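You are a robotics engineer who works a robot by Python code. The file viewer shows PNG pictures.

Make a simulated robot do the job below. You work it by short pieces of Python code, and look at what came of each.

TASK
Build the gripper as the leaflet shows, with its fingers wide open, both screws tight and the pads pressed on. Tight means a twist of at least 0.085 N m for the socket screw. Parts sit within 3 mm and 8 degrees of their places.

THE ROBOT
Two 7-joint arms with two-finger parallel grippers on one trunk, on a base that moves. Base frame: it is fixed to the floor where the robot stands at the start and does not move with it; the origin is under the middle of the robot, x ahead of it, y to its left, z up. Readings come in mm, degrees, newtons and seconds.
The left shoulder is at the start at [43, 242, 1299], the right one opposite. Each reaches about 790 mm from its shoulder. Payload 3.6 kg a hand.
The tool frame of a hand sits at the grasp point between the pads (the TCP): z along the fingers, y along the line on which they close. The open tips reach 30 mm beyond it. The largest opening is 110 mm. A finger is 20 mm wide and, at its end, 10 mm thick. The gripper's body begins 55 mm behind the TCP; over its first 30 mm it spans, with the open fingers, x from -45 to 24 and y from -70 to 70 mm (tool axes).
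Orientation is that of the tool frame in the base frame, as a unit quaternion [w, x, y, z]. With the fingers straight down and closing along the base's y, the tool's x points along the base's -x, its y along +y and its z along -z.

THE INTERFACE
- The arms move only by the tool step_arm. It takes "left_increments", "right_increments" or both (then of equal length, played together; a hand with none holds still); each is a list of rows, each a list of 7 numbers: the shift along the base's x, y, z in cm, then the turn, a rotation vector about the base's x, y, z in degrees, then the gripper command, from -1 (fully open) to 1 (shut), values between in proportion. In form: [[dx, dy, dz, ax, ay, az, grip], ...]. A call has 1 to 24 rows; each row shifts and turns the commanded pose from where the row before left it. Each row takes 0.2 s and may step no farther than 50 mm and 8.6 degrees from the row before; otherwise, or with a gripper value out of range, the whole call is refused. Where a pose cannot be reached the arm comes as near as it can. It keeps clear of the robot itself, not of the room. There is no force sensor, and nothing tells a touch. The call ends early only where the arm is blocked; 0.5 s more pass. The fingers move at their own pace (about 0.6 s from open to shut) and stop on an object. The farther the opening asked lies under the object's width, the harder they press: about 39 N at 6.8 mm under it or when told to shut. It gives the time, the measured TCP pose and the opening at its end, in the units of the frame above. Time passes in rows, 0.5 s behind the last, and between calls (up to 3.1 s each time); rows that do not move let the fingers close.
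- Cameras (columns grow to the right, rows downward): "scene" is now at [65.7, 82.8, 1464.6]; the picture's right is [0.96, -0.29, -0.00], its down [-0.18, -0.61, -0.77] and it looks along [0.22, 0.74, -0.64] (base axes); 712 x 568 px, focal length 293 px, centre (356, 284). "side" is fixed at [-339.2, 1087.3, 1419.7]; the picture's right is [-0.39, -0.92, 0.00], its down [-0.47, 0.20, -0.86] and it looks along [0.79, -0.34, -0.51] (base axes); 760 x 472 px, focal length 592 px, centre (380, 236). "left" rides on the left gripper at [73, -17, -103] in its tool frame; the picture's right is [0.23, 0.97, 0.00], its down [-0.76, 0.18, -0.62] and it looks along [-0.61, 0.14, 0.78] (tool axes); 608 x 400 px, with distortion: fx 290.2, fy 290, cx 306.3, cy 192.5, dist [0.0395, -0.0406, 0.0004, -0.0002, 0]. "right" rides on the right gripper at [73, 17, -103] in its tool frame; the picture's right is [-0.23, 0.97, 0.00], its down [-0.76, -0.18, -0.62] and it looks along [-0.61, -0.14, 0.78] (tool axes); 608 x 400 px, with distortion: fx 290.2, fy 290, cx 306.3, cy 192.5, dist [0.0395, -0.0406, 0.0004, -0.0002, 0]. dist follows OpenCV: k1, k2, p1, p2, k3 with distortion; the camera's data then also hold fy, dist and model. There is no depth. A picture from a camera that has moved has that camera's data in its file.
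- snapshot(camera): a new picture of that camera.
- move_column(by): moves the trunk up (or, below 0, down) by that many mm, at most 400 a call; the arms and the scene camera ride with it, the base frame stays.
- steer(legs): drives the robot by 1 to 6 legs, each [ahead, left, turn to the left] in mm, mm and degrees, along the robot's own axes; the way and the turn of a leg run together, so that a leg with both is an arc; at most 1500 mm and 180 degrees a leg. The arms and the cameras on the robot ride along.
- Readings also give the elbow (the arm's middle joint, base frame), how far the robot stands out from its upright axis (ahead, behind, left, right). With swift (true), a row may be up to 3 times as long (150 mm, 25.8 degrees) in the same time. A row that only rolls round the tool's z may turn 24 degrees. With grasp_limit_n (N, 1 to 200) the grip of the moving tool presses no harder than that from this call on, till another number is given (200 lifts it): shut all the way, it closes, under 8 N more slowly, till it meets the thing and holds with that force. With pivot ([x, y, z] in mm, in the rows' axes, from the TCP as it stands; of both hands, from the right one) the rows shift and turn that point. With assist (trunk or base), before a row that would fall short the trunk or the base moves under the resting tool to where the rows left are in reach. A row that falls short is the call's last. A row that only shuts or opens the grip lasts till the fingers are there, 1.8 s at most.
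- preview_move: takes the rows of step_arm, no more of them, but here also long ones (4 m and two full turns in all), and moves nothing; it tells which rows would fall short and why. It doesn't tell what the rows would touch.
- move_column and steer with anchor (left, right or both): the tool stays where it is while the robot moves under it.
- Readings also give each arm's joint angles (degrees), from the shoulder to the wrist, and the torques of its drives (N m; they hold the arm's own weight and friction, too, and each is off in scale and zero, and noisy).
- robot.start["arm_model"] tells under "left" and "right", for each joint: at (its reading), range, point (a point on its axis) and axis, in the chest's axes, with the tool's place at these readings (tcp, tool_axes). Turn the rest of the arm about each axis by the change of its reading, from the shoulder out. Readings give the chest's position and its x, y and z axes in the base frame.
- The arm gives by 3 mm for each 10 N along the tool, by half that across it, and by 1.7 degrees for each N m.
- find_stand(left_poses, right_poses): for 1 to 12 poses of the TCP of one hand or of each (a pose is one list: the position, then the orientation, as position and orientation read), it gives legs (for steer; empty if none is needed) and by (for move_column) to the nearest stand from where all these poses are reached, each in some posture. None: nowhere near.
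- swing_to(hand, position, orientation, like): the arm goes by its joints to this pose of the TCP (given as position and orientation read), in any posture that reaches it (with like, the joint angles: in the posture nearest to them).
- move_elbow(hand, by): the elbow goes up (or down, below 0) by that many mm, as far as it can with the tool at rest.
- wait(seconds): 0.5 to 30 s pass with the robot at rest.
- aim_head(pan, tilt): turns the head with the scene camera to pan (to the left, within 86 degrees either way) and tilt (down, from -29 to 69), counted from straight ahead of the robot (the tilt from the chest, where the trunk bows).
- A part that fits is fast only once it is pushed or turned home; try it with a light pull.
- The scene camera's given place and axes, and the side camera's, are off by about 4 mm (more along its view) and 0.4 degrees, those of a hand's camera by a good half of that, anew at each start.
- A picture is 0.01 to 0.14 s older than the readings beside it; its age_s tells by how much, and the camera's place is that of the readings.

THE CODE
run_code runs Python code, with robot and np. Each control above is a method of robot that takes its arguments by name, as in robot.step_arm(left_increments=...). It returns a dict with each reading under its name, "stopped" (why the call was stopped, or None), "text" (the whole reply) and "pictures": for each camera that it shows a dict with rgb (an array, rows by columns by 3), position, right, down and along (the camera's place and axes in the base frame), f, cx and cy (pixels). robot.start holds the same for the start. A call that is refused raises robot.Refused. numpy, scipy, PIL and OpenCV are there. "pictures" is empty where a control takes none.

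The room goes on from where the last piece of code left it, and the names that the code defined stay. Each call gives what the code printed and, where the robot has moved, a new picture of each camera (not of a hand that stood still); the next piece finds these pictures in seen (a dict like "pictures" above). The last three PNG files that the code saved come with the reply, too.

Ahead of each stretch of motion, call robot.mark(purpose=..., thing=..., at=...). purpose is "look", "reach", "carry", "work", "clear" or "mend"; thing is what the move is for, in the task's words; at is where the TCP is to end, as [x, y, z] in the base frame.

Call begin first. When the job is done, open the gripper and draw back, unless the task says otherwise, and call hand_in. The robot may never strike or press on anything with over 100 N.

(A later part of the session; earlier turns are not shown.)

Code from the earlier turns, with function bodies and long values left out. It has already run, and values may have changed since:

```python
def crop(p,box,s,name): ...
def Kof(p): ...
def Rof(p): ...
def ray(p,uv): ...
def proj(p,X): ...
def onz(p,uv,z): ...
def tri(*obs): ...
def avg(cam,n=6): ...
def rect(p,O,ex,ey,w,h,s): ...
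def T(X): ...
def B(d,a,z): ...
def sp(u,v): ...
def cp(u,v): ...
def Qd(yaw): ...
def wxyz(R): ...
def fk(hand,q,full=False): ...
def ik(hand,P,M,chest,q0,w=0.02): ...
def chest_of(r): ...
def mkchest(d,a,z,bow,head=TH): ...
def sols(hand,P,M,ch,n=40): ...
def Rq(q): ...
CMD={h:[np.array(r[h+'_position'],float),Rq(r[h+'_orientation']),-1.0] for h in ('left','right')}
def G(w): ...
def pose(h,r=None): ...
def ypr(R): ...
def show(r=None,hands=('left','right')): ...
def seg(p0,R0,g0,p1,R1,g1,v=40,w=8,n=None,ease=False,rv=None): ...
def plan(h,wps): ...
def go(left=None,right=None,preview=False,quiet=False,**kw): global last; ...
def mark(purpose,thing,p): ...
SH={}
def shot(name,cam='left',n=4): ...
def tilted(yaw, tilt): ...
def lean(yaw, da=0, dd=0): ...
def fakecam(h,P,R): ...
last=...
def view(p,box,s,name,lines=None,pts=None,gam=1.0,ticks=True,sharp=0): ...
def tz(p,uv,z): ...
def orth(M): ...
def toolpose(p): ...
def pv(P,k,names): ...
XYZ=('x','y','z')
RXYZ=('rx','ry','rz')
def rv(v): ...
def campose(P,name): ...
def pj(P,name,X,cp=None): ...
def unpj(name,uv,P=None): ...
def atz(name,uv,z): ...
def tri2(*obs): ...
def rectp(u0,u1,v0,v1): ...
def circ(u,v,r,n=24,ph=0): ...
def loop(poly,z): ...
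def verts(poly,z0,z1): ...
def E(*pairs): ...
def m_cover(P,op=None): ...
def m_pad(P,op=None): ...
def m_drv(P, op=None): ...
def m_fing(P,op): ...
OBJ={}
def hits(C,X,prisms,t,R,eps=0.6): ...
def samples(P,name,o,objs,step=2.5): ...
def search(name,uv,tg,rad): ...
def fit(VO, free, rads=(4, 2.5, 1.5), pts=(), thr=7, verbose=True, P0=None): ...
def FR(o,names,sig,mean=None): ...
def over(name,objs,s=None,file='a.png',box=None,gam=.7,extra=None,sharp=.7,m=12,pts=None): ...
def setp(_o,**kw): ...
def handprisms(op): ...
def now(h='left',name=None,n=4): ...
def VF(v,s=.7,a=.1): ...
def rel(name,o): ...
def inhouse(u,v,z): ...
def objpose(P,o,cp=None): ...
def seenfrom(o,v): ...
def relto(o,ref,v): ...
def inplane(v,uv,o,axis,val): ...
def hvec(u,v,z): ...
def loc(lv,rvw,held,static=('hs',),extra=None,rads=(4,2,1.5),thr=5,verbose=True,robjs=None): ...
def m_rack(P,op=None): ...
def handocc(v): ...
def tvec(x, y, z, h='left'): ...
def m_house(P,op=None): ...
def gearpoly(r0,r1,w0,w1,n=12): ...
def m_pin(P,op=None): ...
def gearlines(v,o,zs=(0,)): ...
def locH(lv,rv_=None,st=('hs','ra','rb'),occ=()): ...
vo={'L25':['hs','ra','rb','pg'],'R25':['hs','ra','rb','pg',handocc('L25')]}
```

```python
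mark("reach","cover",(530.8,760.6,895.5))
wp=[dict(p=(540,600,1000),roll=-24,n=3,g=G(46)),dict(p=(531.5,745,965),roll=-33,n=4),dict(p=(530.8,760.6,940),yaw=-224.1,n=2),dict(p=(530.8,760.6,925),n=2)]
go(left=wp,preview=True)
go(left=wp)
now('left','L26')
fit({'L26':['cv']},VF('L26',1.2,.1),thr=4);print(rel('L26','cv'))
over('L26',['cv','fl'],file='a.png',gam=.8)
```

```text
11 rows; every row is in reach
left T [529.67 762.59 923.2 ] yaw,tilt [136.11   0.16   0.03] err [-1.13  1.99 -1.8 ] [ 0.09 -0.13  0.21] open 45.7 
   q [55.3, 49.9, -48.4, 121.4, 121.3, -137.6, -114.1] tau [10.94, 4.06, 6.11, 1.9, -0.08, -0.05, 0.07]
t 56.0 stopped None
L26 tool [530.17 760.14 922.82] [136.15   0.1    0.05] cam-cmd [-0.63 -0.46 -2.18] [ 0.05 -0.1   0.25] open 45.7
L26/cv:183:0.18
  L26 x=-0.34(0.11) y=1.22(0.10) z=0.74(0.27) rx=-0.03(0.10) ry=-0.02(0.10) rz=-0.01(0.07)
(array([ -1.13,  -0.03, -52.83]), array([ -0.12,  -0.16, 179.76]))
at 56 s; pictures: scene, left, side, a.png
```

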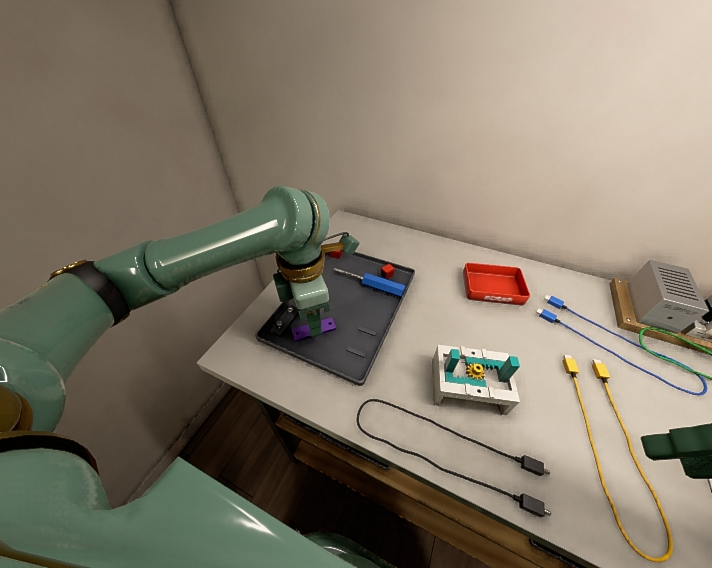

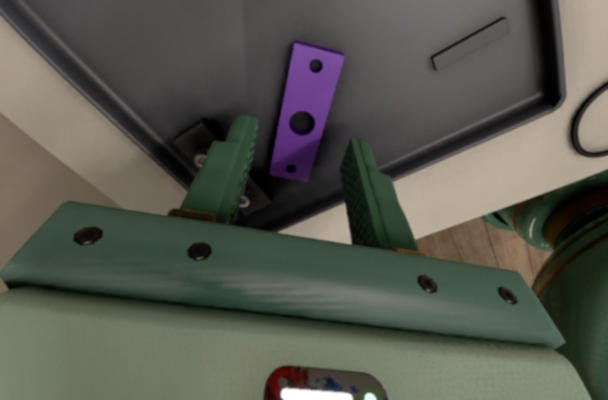

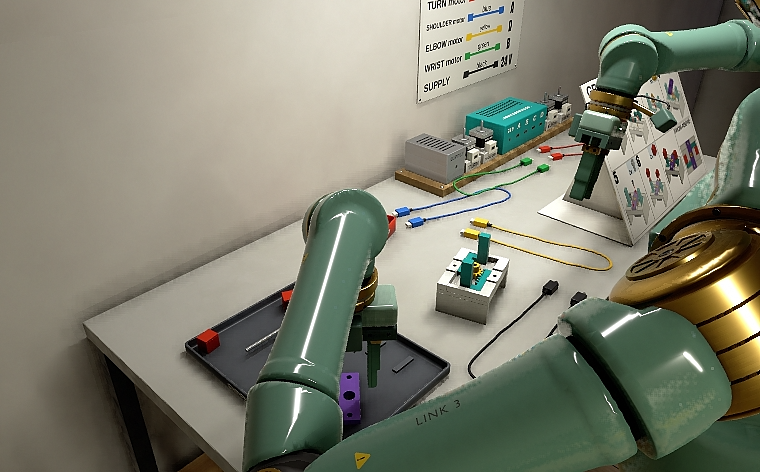

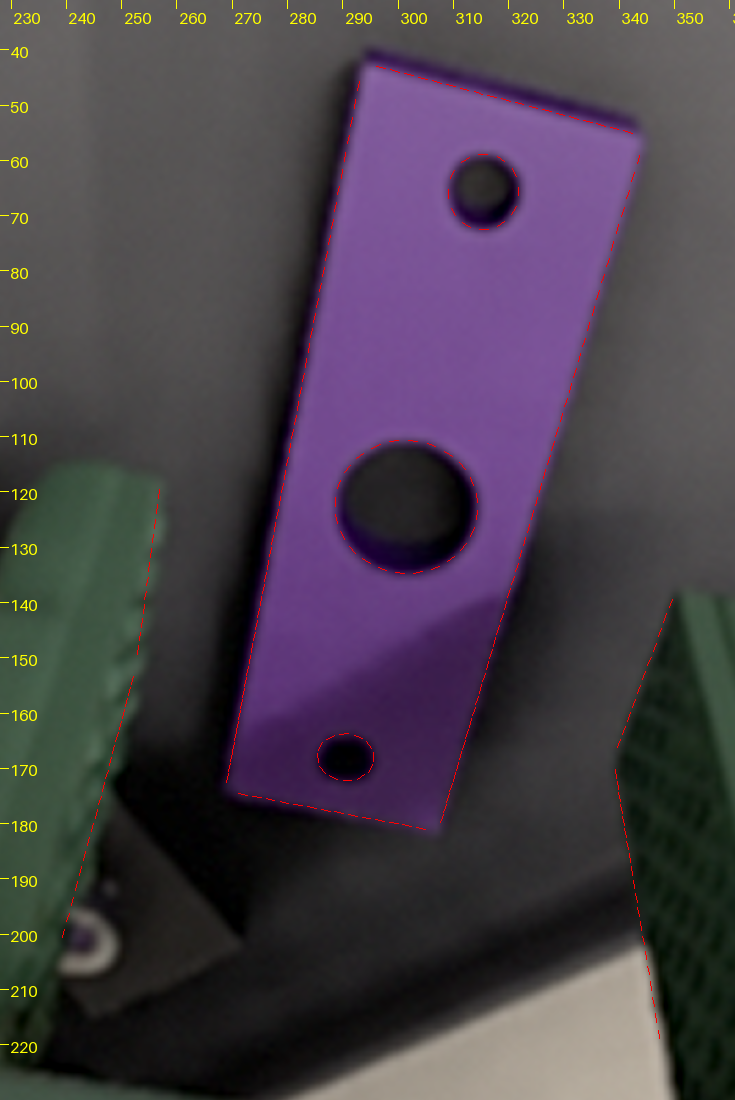

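```python
go(left=[dict(dp=tvec(-.8,0,-21),roll=-.2,g=G(40),n=2),dict(dp=(0,0,-7.2),g=G(38),n=1),dict(n=1),dict(g=1,n=1)])
now('left','L27')
OBJ['cvh']=(m_cover,'left');setp('cvh',x=0,y=0,z=-25,rz=0);setp('cover',th=6)
fit({'L27':['cvh']},{**FR('cvh',XYZ,2),**FR('cvh',RXYZ,1,0)},thr=4)
if 22<last['left_opening']<28:
    tgt=inhouse(0,0,25+6+17);mark("carry","cover",inhouse(0,0,31))
    p0=T(CMD['left'][0])
    wp=[dict(dp=(0,0,25),n=1),dict(dp=(0,-15,40),roll=8,n=1),dict(p=(536,660,1000),roll=25,n=3),dict(p=tgt+[0,20,52],roll=28.16,n=4),dict(p=tgt+[0,0,40],n=1),dict(p=tgt+[0,0,8],n=2),dict(p=tgt,n=2)]
    go(left=wp)
    now('left','L28');now('right','R28')
    locH('L28','R28',occ=['cvh'])
    fit({'L28':['cvh'],'R28':[seenfrom('cvh','L28'),handocc('L28'),'~ra']},{**FR('cvh',XYZ,2),**FR('cvh',RXYZ,1,0)},thr=4)
    print(relto('cvh','hs','L28'))
    over('L28',['hs','cvh','ra','rb'],file='a.png',gam=.8)
    over('R28',['hs','cvh_L28','ra','rb',handocc('L28')],file='b.png',gam=.8)
```

```text
left T [531.49 761.77 896.5 ] yaw,tilt [135.55   0.     0.  ] err [ 0.12  1.73 -0.3 ] [ 0.    0.   -0.15] open 24.8 
   q [49.8, 48.3, -46.4, 119.6, 114.8, -135.5, -118.9] tau [10.68, 4.84, 5.48, 1.89, 0.07, -0.14, 0.07]
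t 57.5 stopped None
L27 tool [531.02 760.85 895.44] [135.65  -0.05  -0.03] cam-cmd [-0.36  0.81 -1.36] [-0.03  0.05 -0.05] open 24.8
L27/cvh:141:0.18
  cvh x=0.04(0.12) y=0.06(0.06) z=-25.36(0.29) rx=-0.20(0.72) ry=-0.55(0.29) rz=0.18(0.12)
left T [545.91 475.14 959.3 ] yaw,tilt [-163.08   -0.22    0.13] err [ 1.17  0.23 -0.23] [0.03 0.25 0.06] open 24.8 
   q [87.2, 5.4, -80.8, 93.6, 121.1, -122.5, -34.9] tau [15.28, -1.14, 7.12, 0.88, -0.09, 0.02, 0.04]
t 60.6 stopped None
L28 tool [546.29 474.31 958.22] [-163.13   -0.26    0.12] cam-cmd [ 1.54 -0.6  -1.31] [0.12 0.26 0.01] open 24.8
R28 tool [ 476.18  288.67 1025.21] [ 7.6   0.1  19.43] cam-cmd [ 1.18 -1.33  0.21] [-0.18 -0.13  0.07] open 36.3
L28/hs:214:0.25 L28/ra:76:0.22 L28/rb:96:0.37 R28/hs:155:0.17 R28/ra:53:0.35 R28/rb:31:0.23
  L28 x=-1.22(0.06) y=1.43(0.05) z=-0.14(0.08) rx=0.03(0.06) ry=0.00(0.08) rz=0.03(0.04)
  R28 x=-1.22(0.36) y=1.93(0.23) z=-1.56(0.40) rx=-0.00(0.08) ry=0.04(0.08) rz=0.04(0.07)
L28/cvh:138:0.31 R28/cvh_L28:62:0.39
  cvh x=-0.40(0.08) y=-0.26(0.06) z=-24.13(0.18) rx=0.29(0.54) ry=0.98(0.24) rz=0.32(0.10)
(array([ 0.86,  1.06, 22.41]), array([   1.22,   -0.12, -179.64]))
at 61 s; pictures: scene, left, side, a.png, b.png
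```

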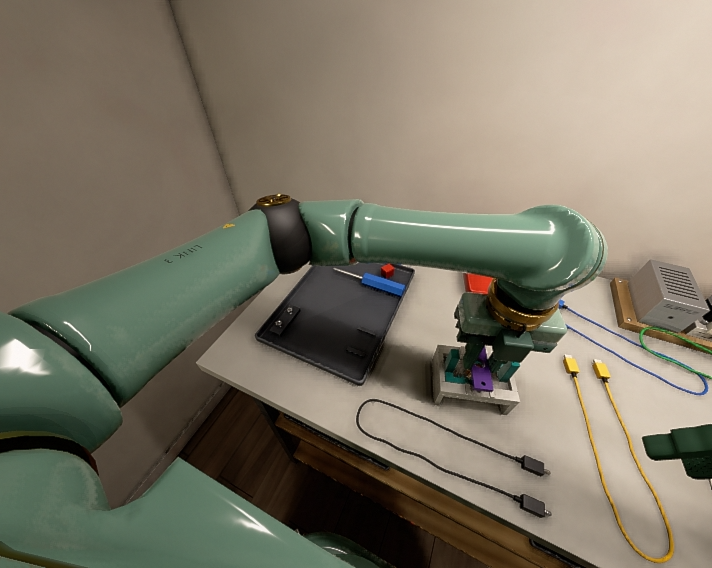

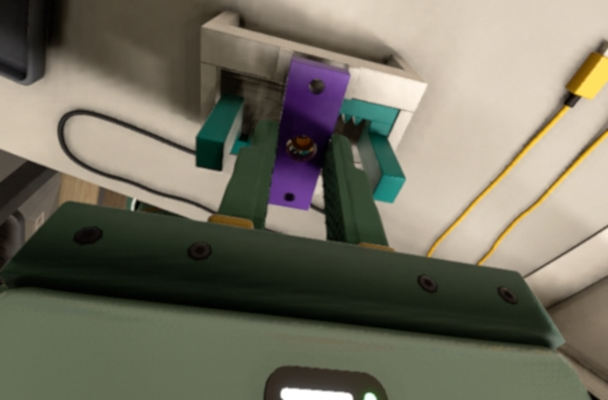

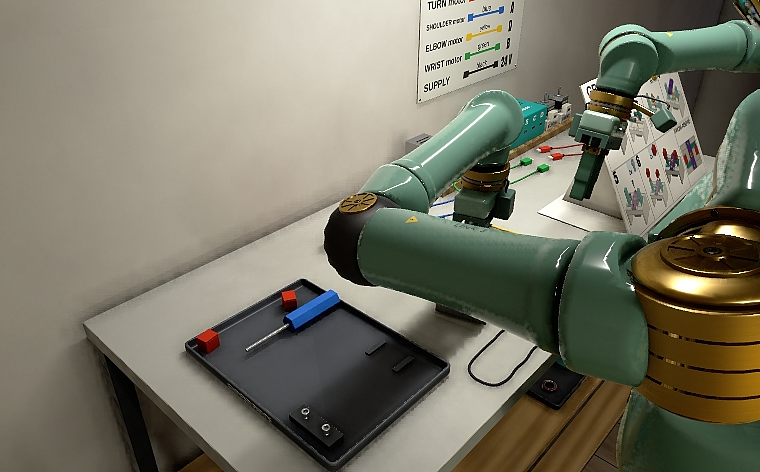

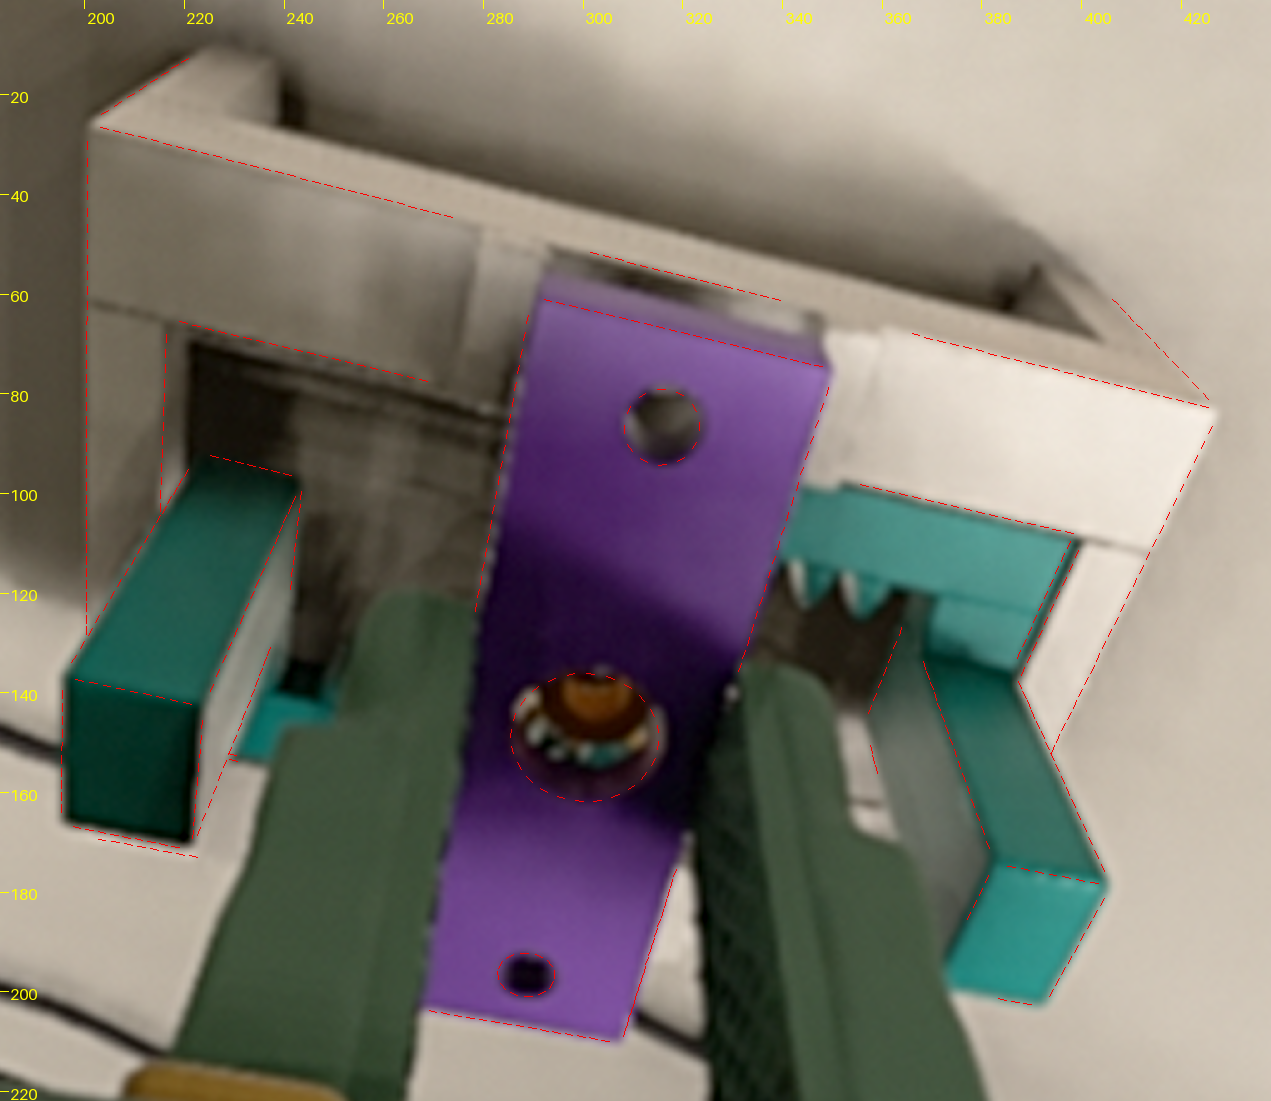

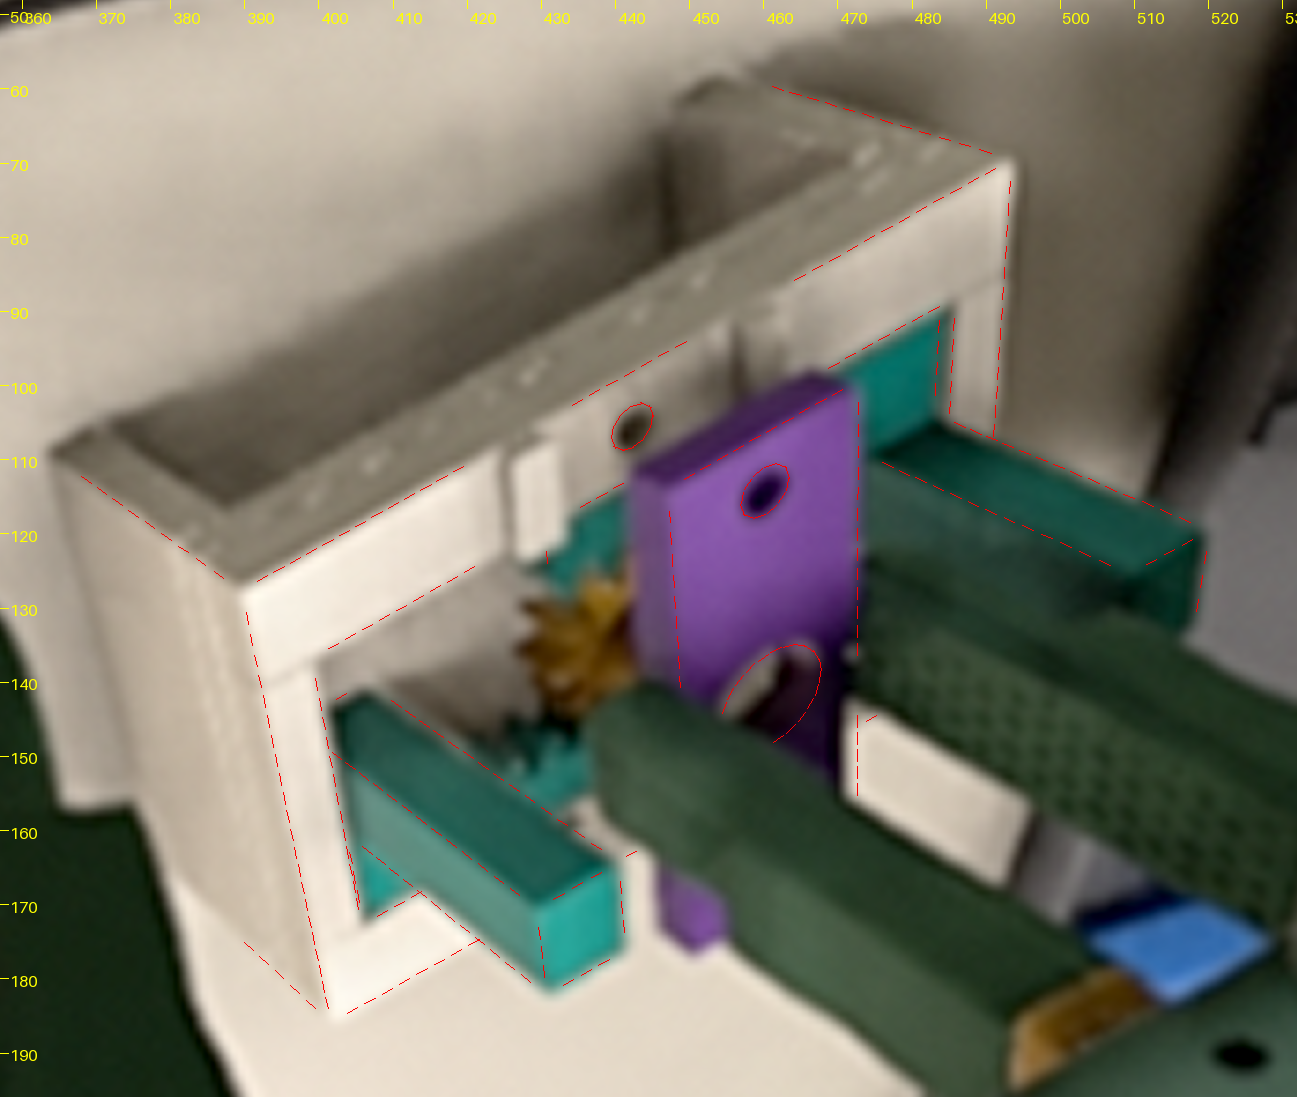

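```python
fit({'L27':['cvh'],'L28':['cvh'],'R28':['cvh_L28',handocc('L28'),'~ra']},{**FR('cvh',XYZ,2),**FR('cvh','rx ry',.25,0),'cvh.rz':(.5,0)},thr=4)
e,rr=relto('cvh','hs','L28');print(e,rr)
go(left=[dict(dp=hvec(-e[0],-e[1],-2.5),roll=-.25,n=1),dict(dp=hvec(0,0,-1.5),n=1),dict(n=1)])
now('left','L29');now('right','R29')
locH('L29','R29',occ=['cvh']);print(relto('cvh','hs','L29'))
over('L29',['hs','cvh','ra','rb'],file='a.png',gam=.8)
```

```text
L27/cvh:142:0.28 L28/cvh:138:0.68 R28/cvh_L28:61:0.46
  cvh x=-0.24(0.06) y=-0.09(0.04) z=-24.75(0.12) rx=-0.09(0.23) ry=-0.01(0.16) rz=0.09(0.07)
[ 0.7   0.89 21.8 ] [  -0.34    0.48 -179.87]
left T [544.26 474.9  955.8 ] yaw,tilt [-163.08   -0.22    0.13] err [-0.07  1.04  0.27] [0.03 0.25 0.31] open 24.8 
   q [86.8, 5.2, -80.9, 93.5, 120.5, -122.2, -35.0] tau [14.71, -1.26, 7.19, 0.99, -0.05, -0.08, 0.01]
t 61.3 stopped None
L29 tool [545.38 474.55 955.6 ] [-163.16   -0.18    0.16] cam-cmd [1.05 0.69 0.07] [0.16 0.18 0.23] open 24.8
R29 tool [ 476.1   288.72 1025.22] [ 7.61  0.1  19.43] cam-cmd [ 1.1  -1.28  0.22] [-0.17 -0.14  0.08] open 36.3
L29/hs:225:0.31 L29/ra:76:0.27 L29/rb:104:0.45 R29/hs:152:0.16 R29/ra:51:0.36 R29/rb:31:0.16
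  L29 x=-1.01(0.06) y=0.25(0.05) z=-0.92(0.08) rx=-0.03(0.06) ry=0.05(0.07) rz=0.05(0.04)
  R29 x=-1.29(0.36) y=1.89(0.23) z=-1.43(0.40) rx=-0.02(0.08) ry=0.04(0.08) rz=0.03(0.07)
(array([-0.23,  0.18, 18.39]), array([  -0.3 ,    0.43, -179.87]))
at 61 s; pictures: scene, left, side, a.png
```

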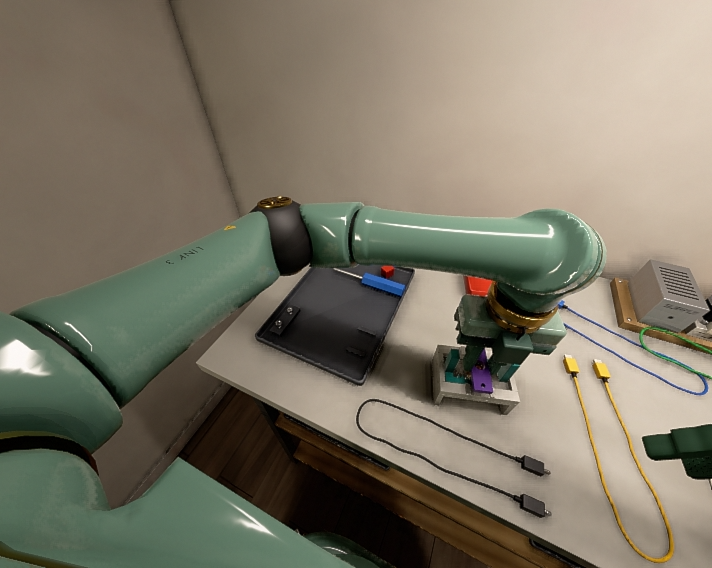

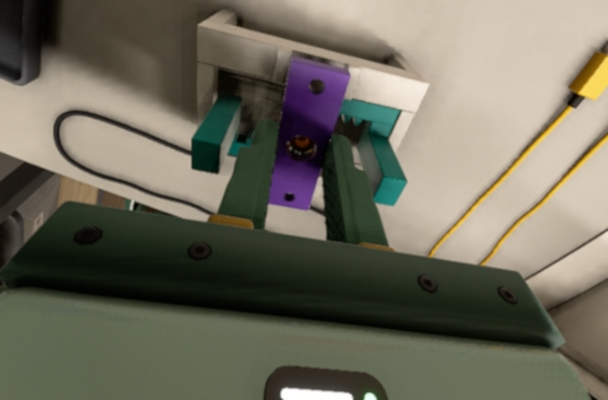

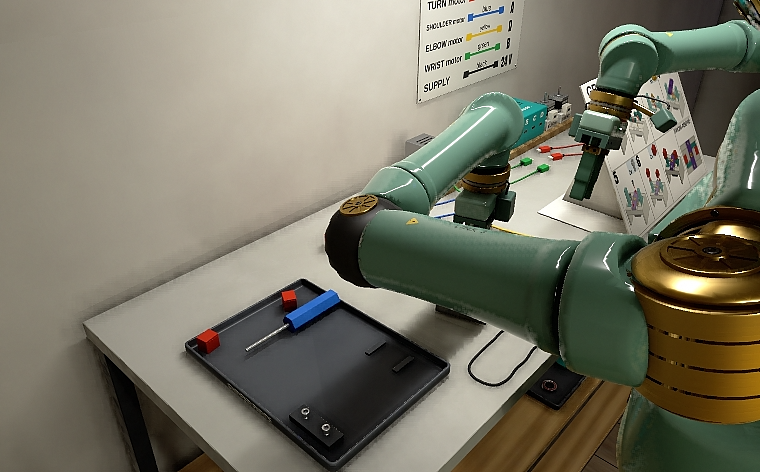

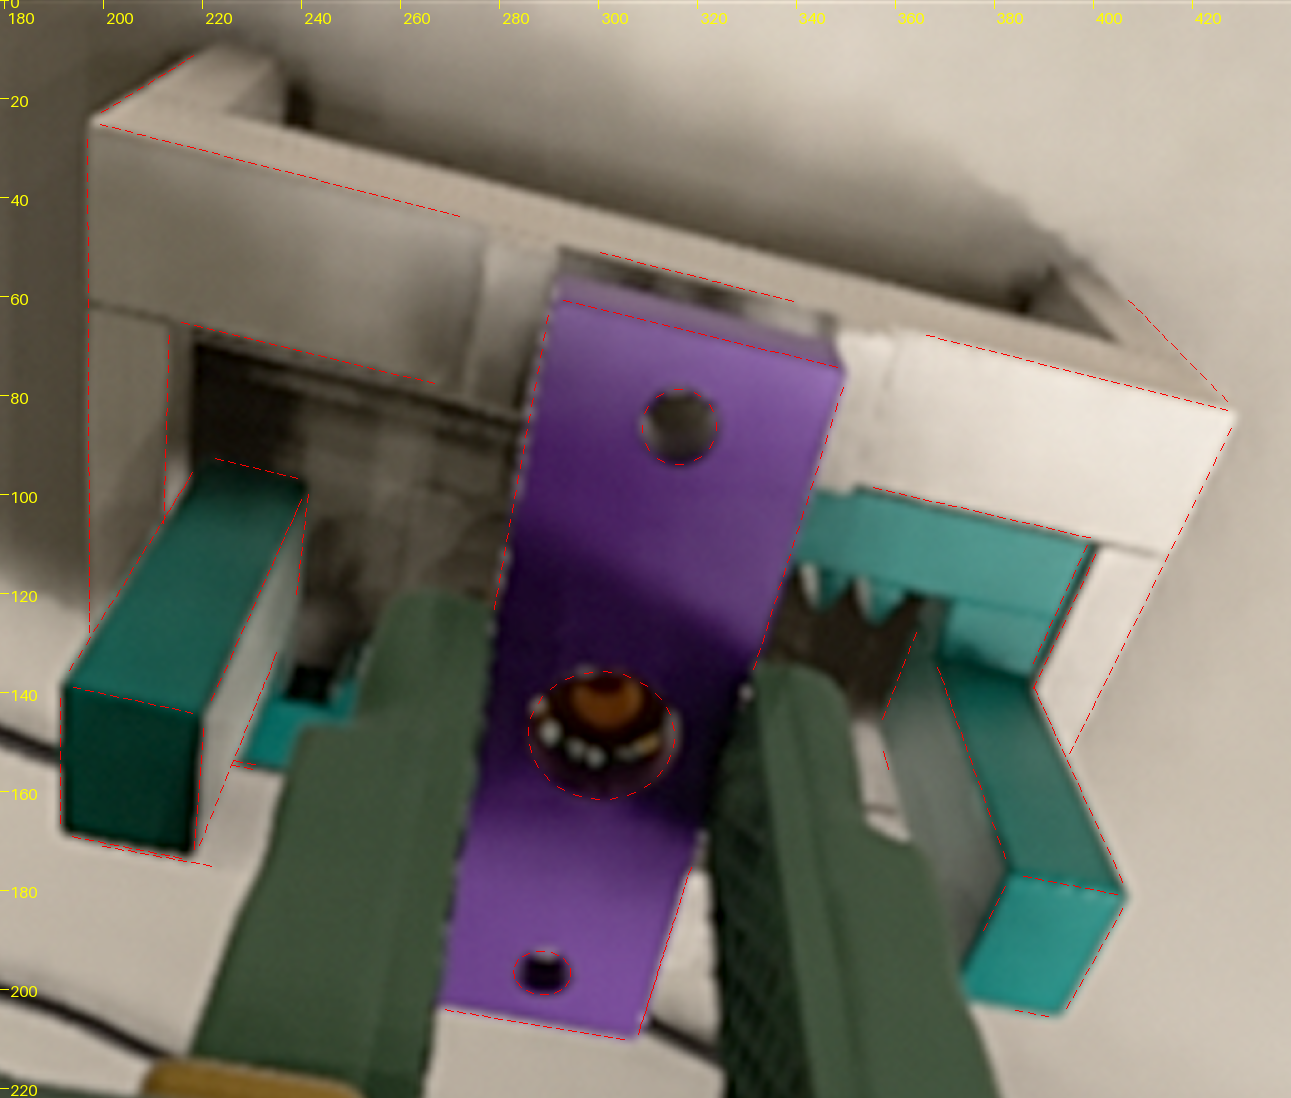

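```python
go(left=[dict(dp=hvec(.2,-.25,-1),n=1),dict(dp=hvec(0,0,-5.5),n=2)])
now('left','L30');locH('L30',None,occ=['cvh']);e,rr=relto('cvh','hs','L30');print(e,rr)
if e[2]<13.2:
    go(left=[dict(dp=hvec(-e[0]*.7,-e[1]*.7,-1),n=1),dict(dp=hvec(0,0,-(e[2]-6)+.1),n=3)])
    now('left','L31');now('right','R31');locH('L31','R31',occ=['cvh']);print(relto('cvh','hs','L31'))
    over('L31',['hs','cvh','ra','rb'],file='a.png',gam=.8)
    over('R31',['hs',seenfrom('cvh','L31'),'ra','rb',handocc('L31')],file='b.png',gam=.8)
```

```text
left T [544.13 473.64 949.9 ] yaw,tilt [-163.08   -0.34    0.14] err [-0.46 -0.04  0.87] [-0.01  0.36  0.31] open 24.8 
   q [86.0, 5.0, -81.1, 93.2, 119.4, -121.9, -35.3] tau [14.86, -1.87, 7.04, 1.12, -0.06, 0.01, 0.07]
t 62.2 stopped None
L30 tool [545.4  472.86 947.39] [-163.13   -0.33   -0.03] cam-cmd [ 0.8  -0.82 -1.64] [-0.03  0.33  0.26] open 24.8
L30/hs:228:0.26 L30/ra:86:0.33 L30/rb:107:0.48
  L30 x=-1.20(0.05) y=0.87(0.04) z=1.17(0.07) rx=0.10(0.05) ry=-0.08(0.07) rz=0.06(0.04)
[-0.72 -0.82 12.29] [  -0.34    0.36 -179.84]
left T [544.55 474.32 949.3 ] yaw,tilt [-163.44    0.08   -0.58] err [-0.36 -0.04  7.46] [-0.5  -0.31 -0.05] open 24.8 
   q [85.4, 5.4, -80.7, 93.6, 118.3, -121.4, -36.1] tau [7.89, 0.17, 1.51, -0.34, -0.19, -0.06, -0.15]
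t 63.2 stopped None
L31 tool [544.01 472.47 948.21] [-163.42    0.08   -0.6 ] cam-cmd [-0.91 -1.9   6.37] [-0.6  -0.08 -0.03] open 24.8
R31 tool [ 474.87  291.22 1024.93] [ 7.61  0.1  19.47] cam-cmd [-0.13  1.22 -0.07] [-0.13 -0.13  0.08] open 36.3
L31/hs:223:0.25 L31/ra:86:0.29 L31/rb:107:0.37 R31/hs:140:0.17 R31/ra:52:0.40 R31/rb:33:0.24
  L31 x=0.42(0.05) y=1.52(0.04) z=-0.32(0.07) rx=0.05(0.05) ry=-0.08(0.07) rz=0.06(0.04)
  R31 x=-0.56(0.36) y=-0.13(0.23) z=-1.37(0.41) rx=-0.02(0.08) ry=0.03(0.08) rz=0.02(0.07)
(array([-0.33, -0.94, 11.61]), array([  0.03,   0.77, 179.87]))
at 63 s; pictures: scene, left, side, a.png, b.png
```

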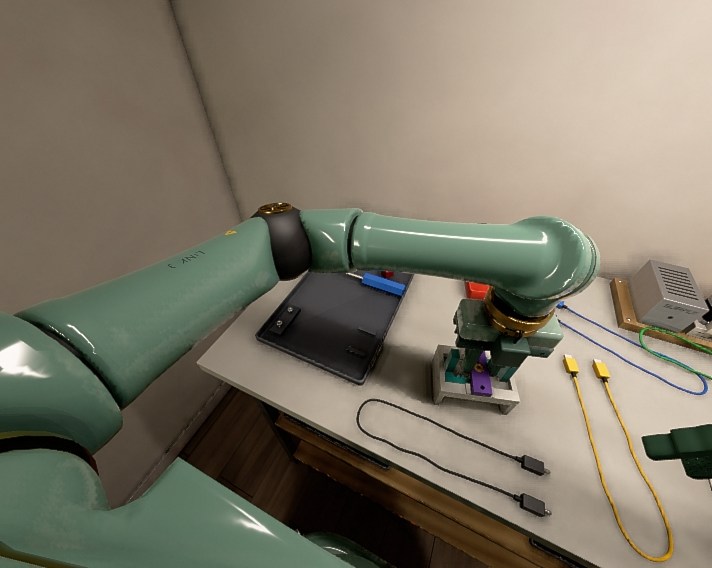

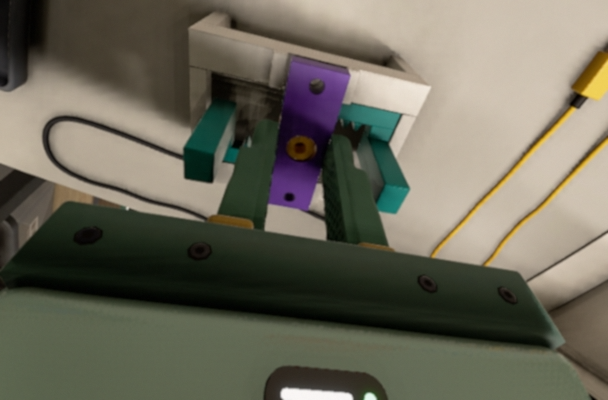

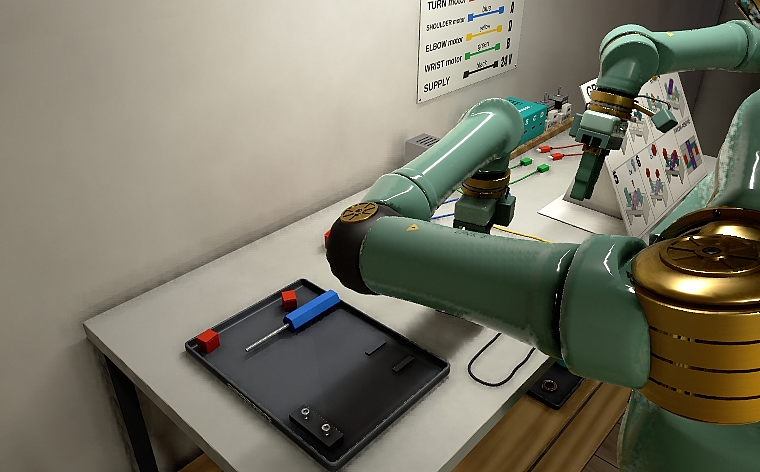

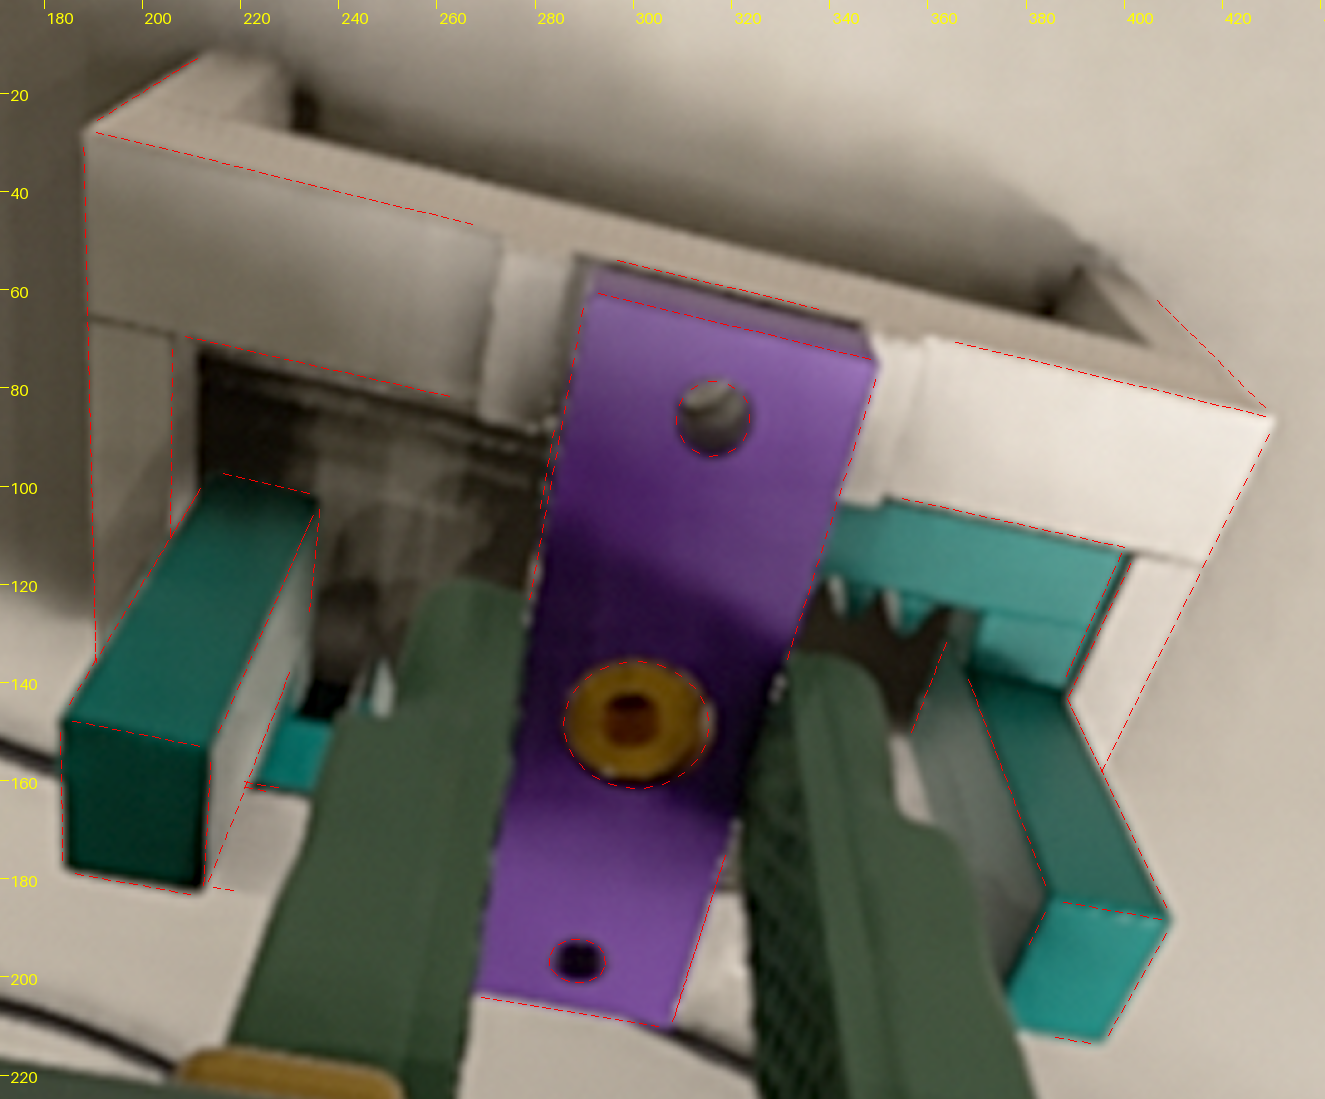

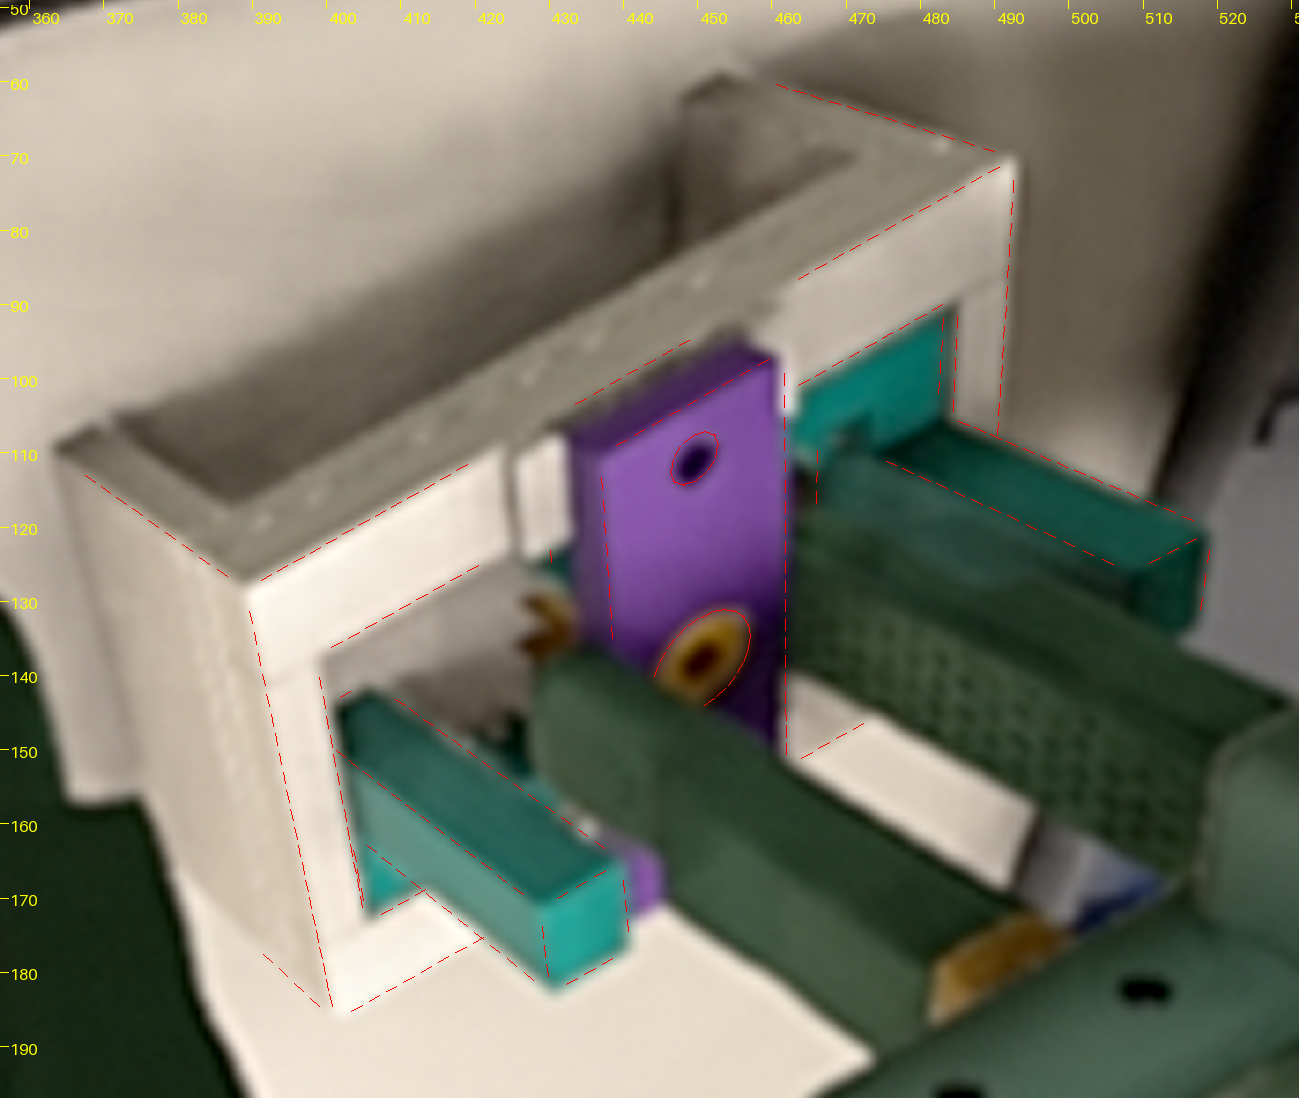

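```python
print(inplane('R28',[(446,108.2),(460,101.2)],'cvh_L28',0,40),inplane('L28',[(305,57.5),(335,64.8)],'cvh',0,-40))
mark("mend","cover",inhouse(0,0,37))
go(left=[dict(dp=hvec(0,0,5.5),n=1),dict(dp=hvec(0,.3,1.3),n=1),dict(n=1)])
now('left','L32');locH('L32',None,occ=['cvh']);e,rr=relto('cvh','hs','L32');print(e,rr)
over('L32',['hs','cvh','ra','rb'],file='a.png',gam=.8)
```

```text
[[40.    8.38 -7.09]
 [40.   -5.15 -6.1 ]] [[-40.    -6.85  -9.49]
 [-40.     6.93  -9.71]]
left T [544.85 474.74 949.4 ] yaw,tilt [-163.59   -0.01   -0.11] err [0.03 0.08 0.76] [-0.11 -0.04 -0.2 ] open 24.8 
   q [85.8, 5.3, -81.0, 93.5, 119.0, -121.6, -36.0] tau [14.63, -2.1, 6.25, 0.79, -0.11, -0.21, 0.09]
t 63.9 stopped None
L32 tool [545.49 473.11 947.48] [-163.58   -0.02   -0.09] cam-cmd [ 0.67 -1.55 -1.17] [-0.09  0.02 -0.19] open 24.8
L32/hs:225:0.21 L32/ra:80:0.28 L32/rb:106:0.44
  L32 x=-0.86(0.05) y=1.33(0.04) z=0.53(0.07) rx=-0.00(0.05) ry=-0.05(0.07) rz=-0.02(0.04)
[ 0.   -0.37 11.73] [ -0.     0.02 179.62]
at 64 s; pictures: scene, side, a.png
```

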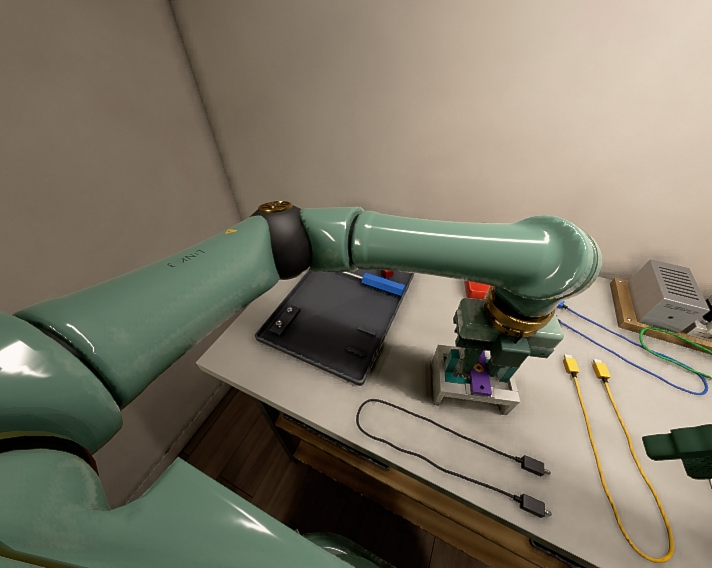

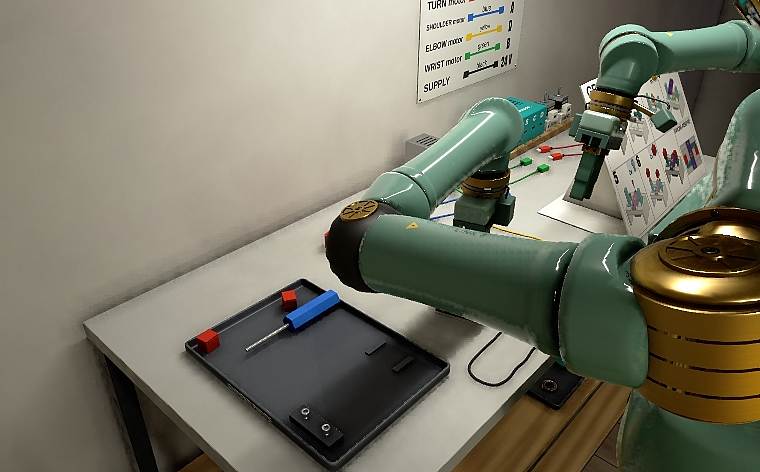

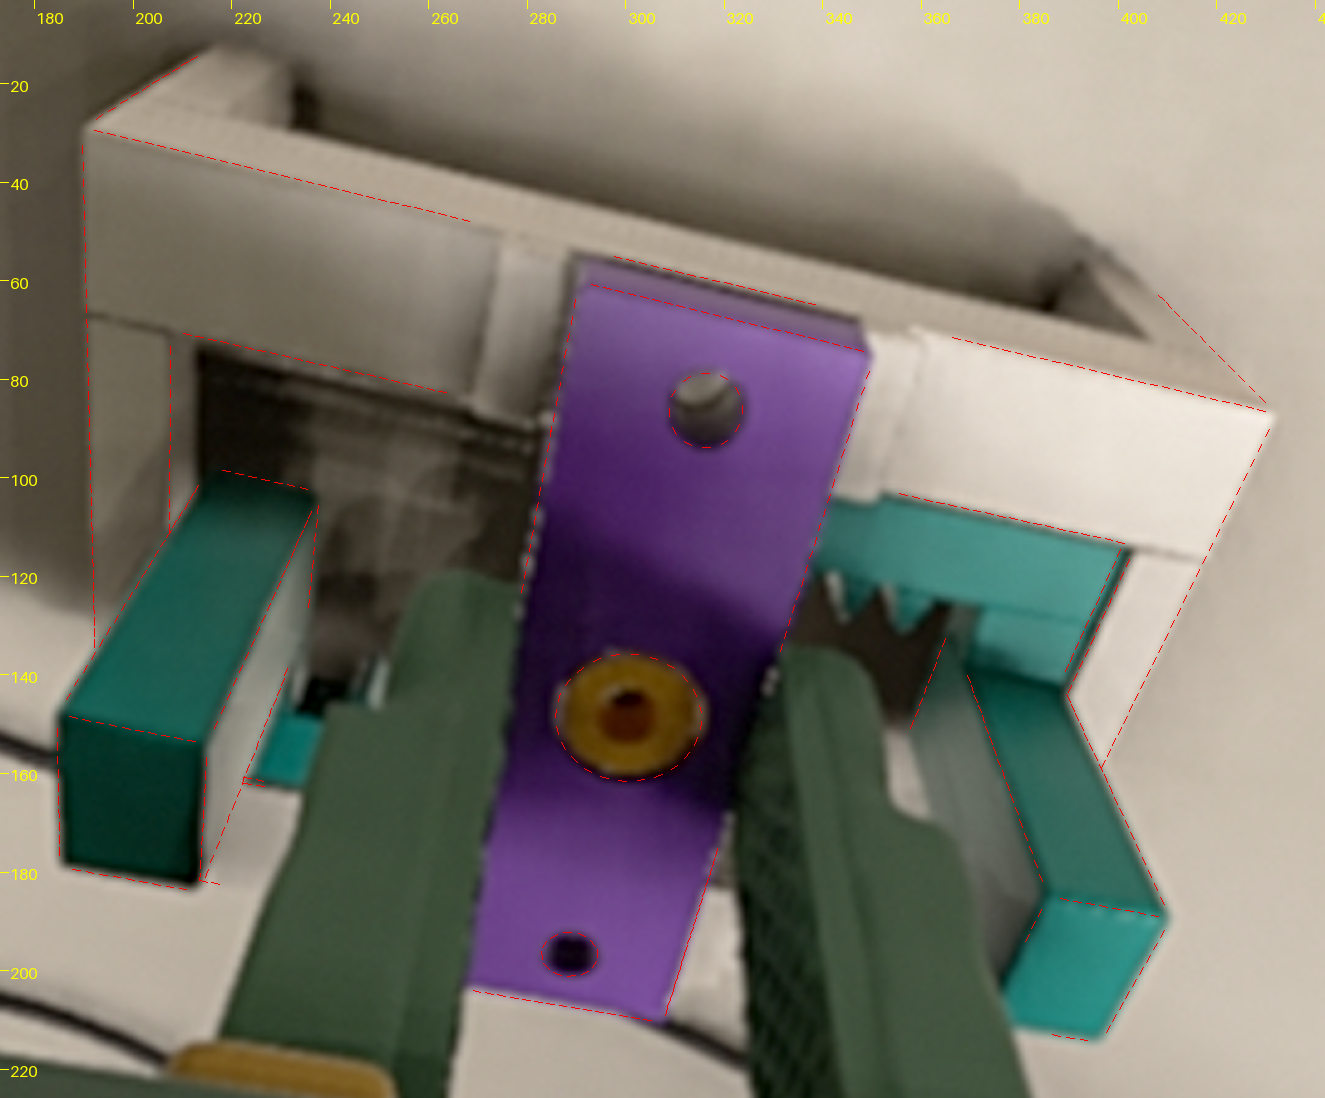

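```python
mark("carry","cover",inhouse(0,0,32))
go(left=[dict(dp=hvec(0,.45,0),roll=.35,n=1),dict(n=1),dict(dp=hvec(0,0,-3.5),n=2)])
now('left','L33');locH('L33',None,occ=['cvh']);e,rr=relto('cvh','hs','L33');print(e,rr)
over('L33',['hs','cvh','ra','rb'],file='a.png',gam=.8)
```

```text
left T [544.25 475.12 944.3 ] yaw,tilt [-163.08   -0.11    0.12] err [-0.44  0.03 -0.84] [ 0.07  0.15 -0.04] open 24.8 
   q [85.4, 5.3, -81.2, 93.4, 118.3, -121.3, -35.8] tau [15.29, -1.87, 7.05, 1.24, 0.04, -0.13, 0.05]
t 65.0 stopped None
L33 tool [545.72 472.76 944.38] [-163.03   -0.06   -0.01] cam-cmd [ 1.02 -2.33 -0.76] [-0.01  0.06  0.01] open 24.8
L33/hs:220:0.27 L33/ra:83:0.27 L33/rb:111:0.45
  L33 x=-0.90(0.04) y=1.90(0.04) z=-0.28(0.07) rx=-0.03(0.05) ry=-0.06(0.07) rz=-0.13(0.04)
[ 0.23 -0.18  7.83] [  -0.04    0.08 -179.93]
at 65 s; pictures: scene, left, side, a.png
```

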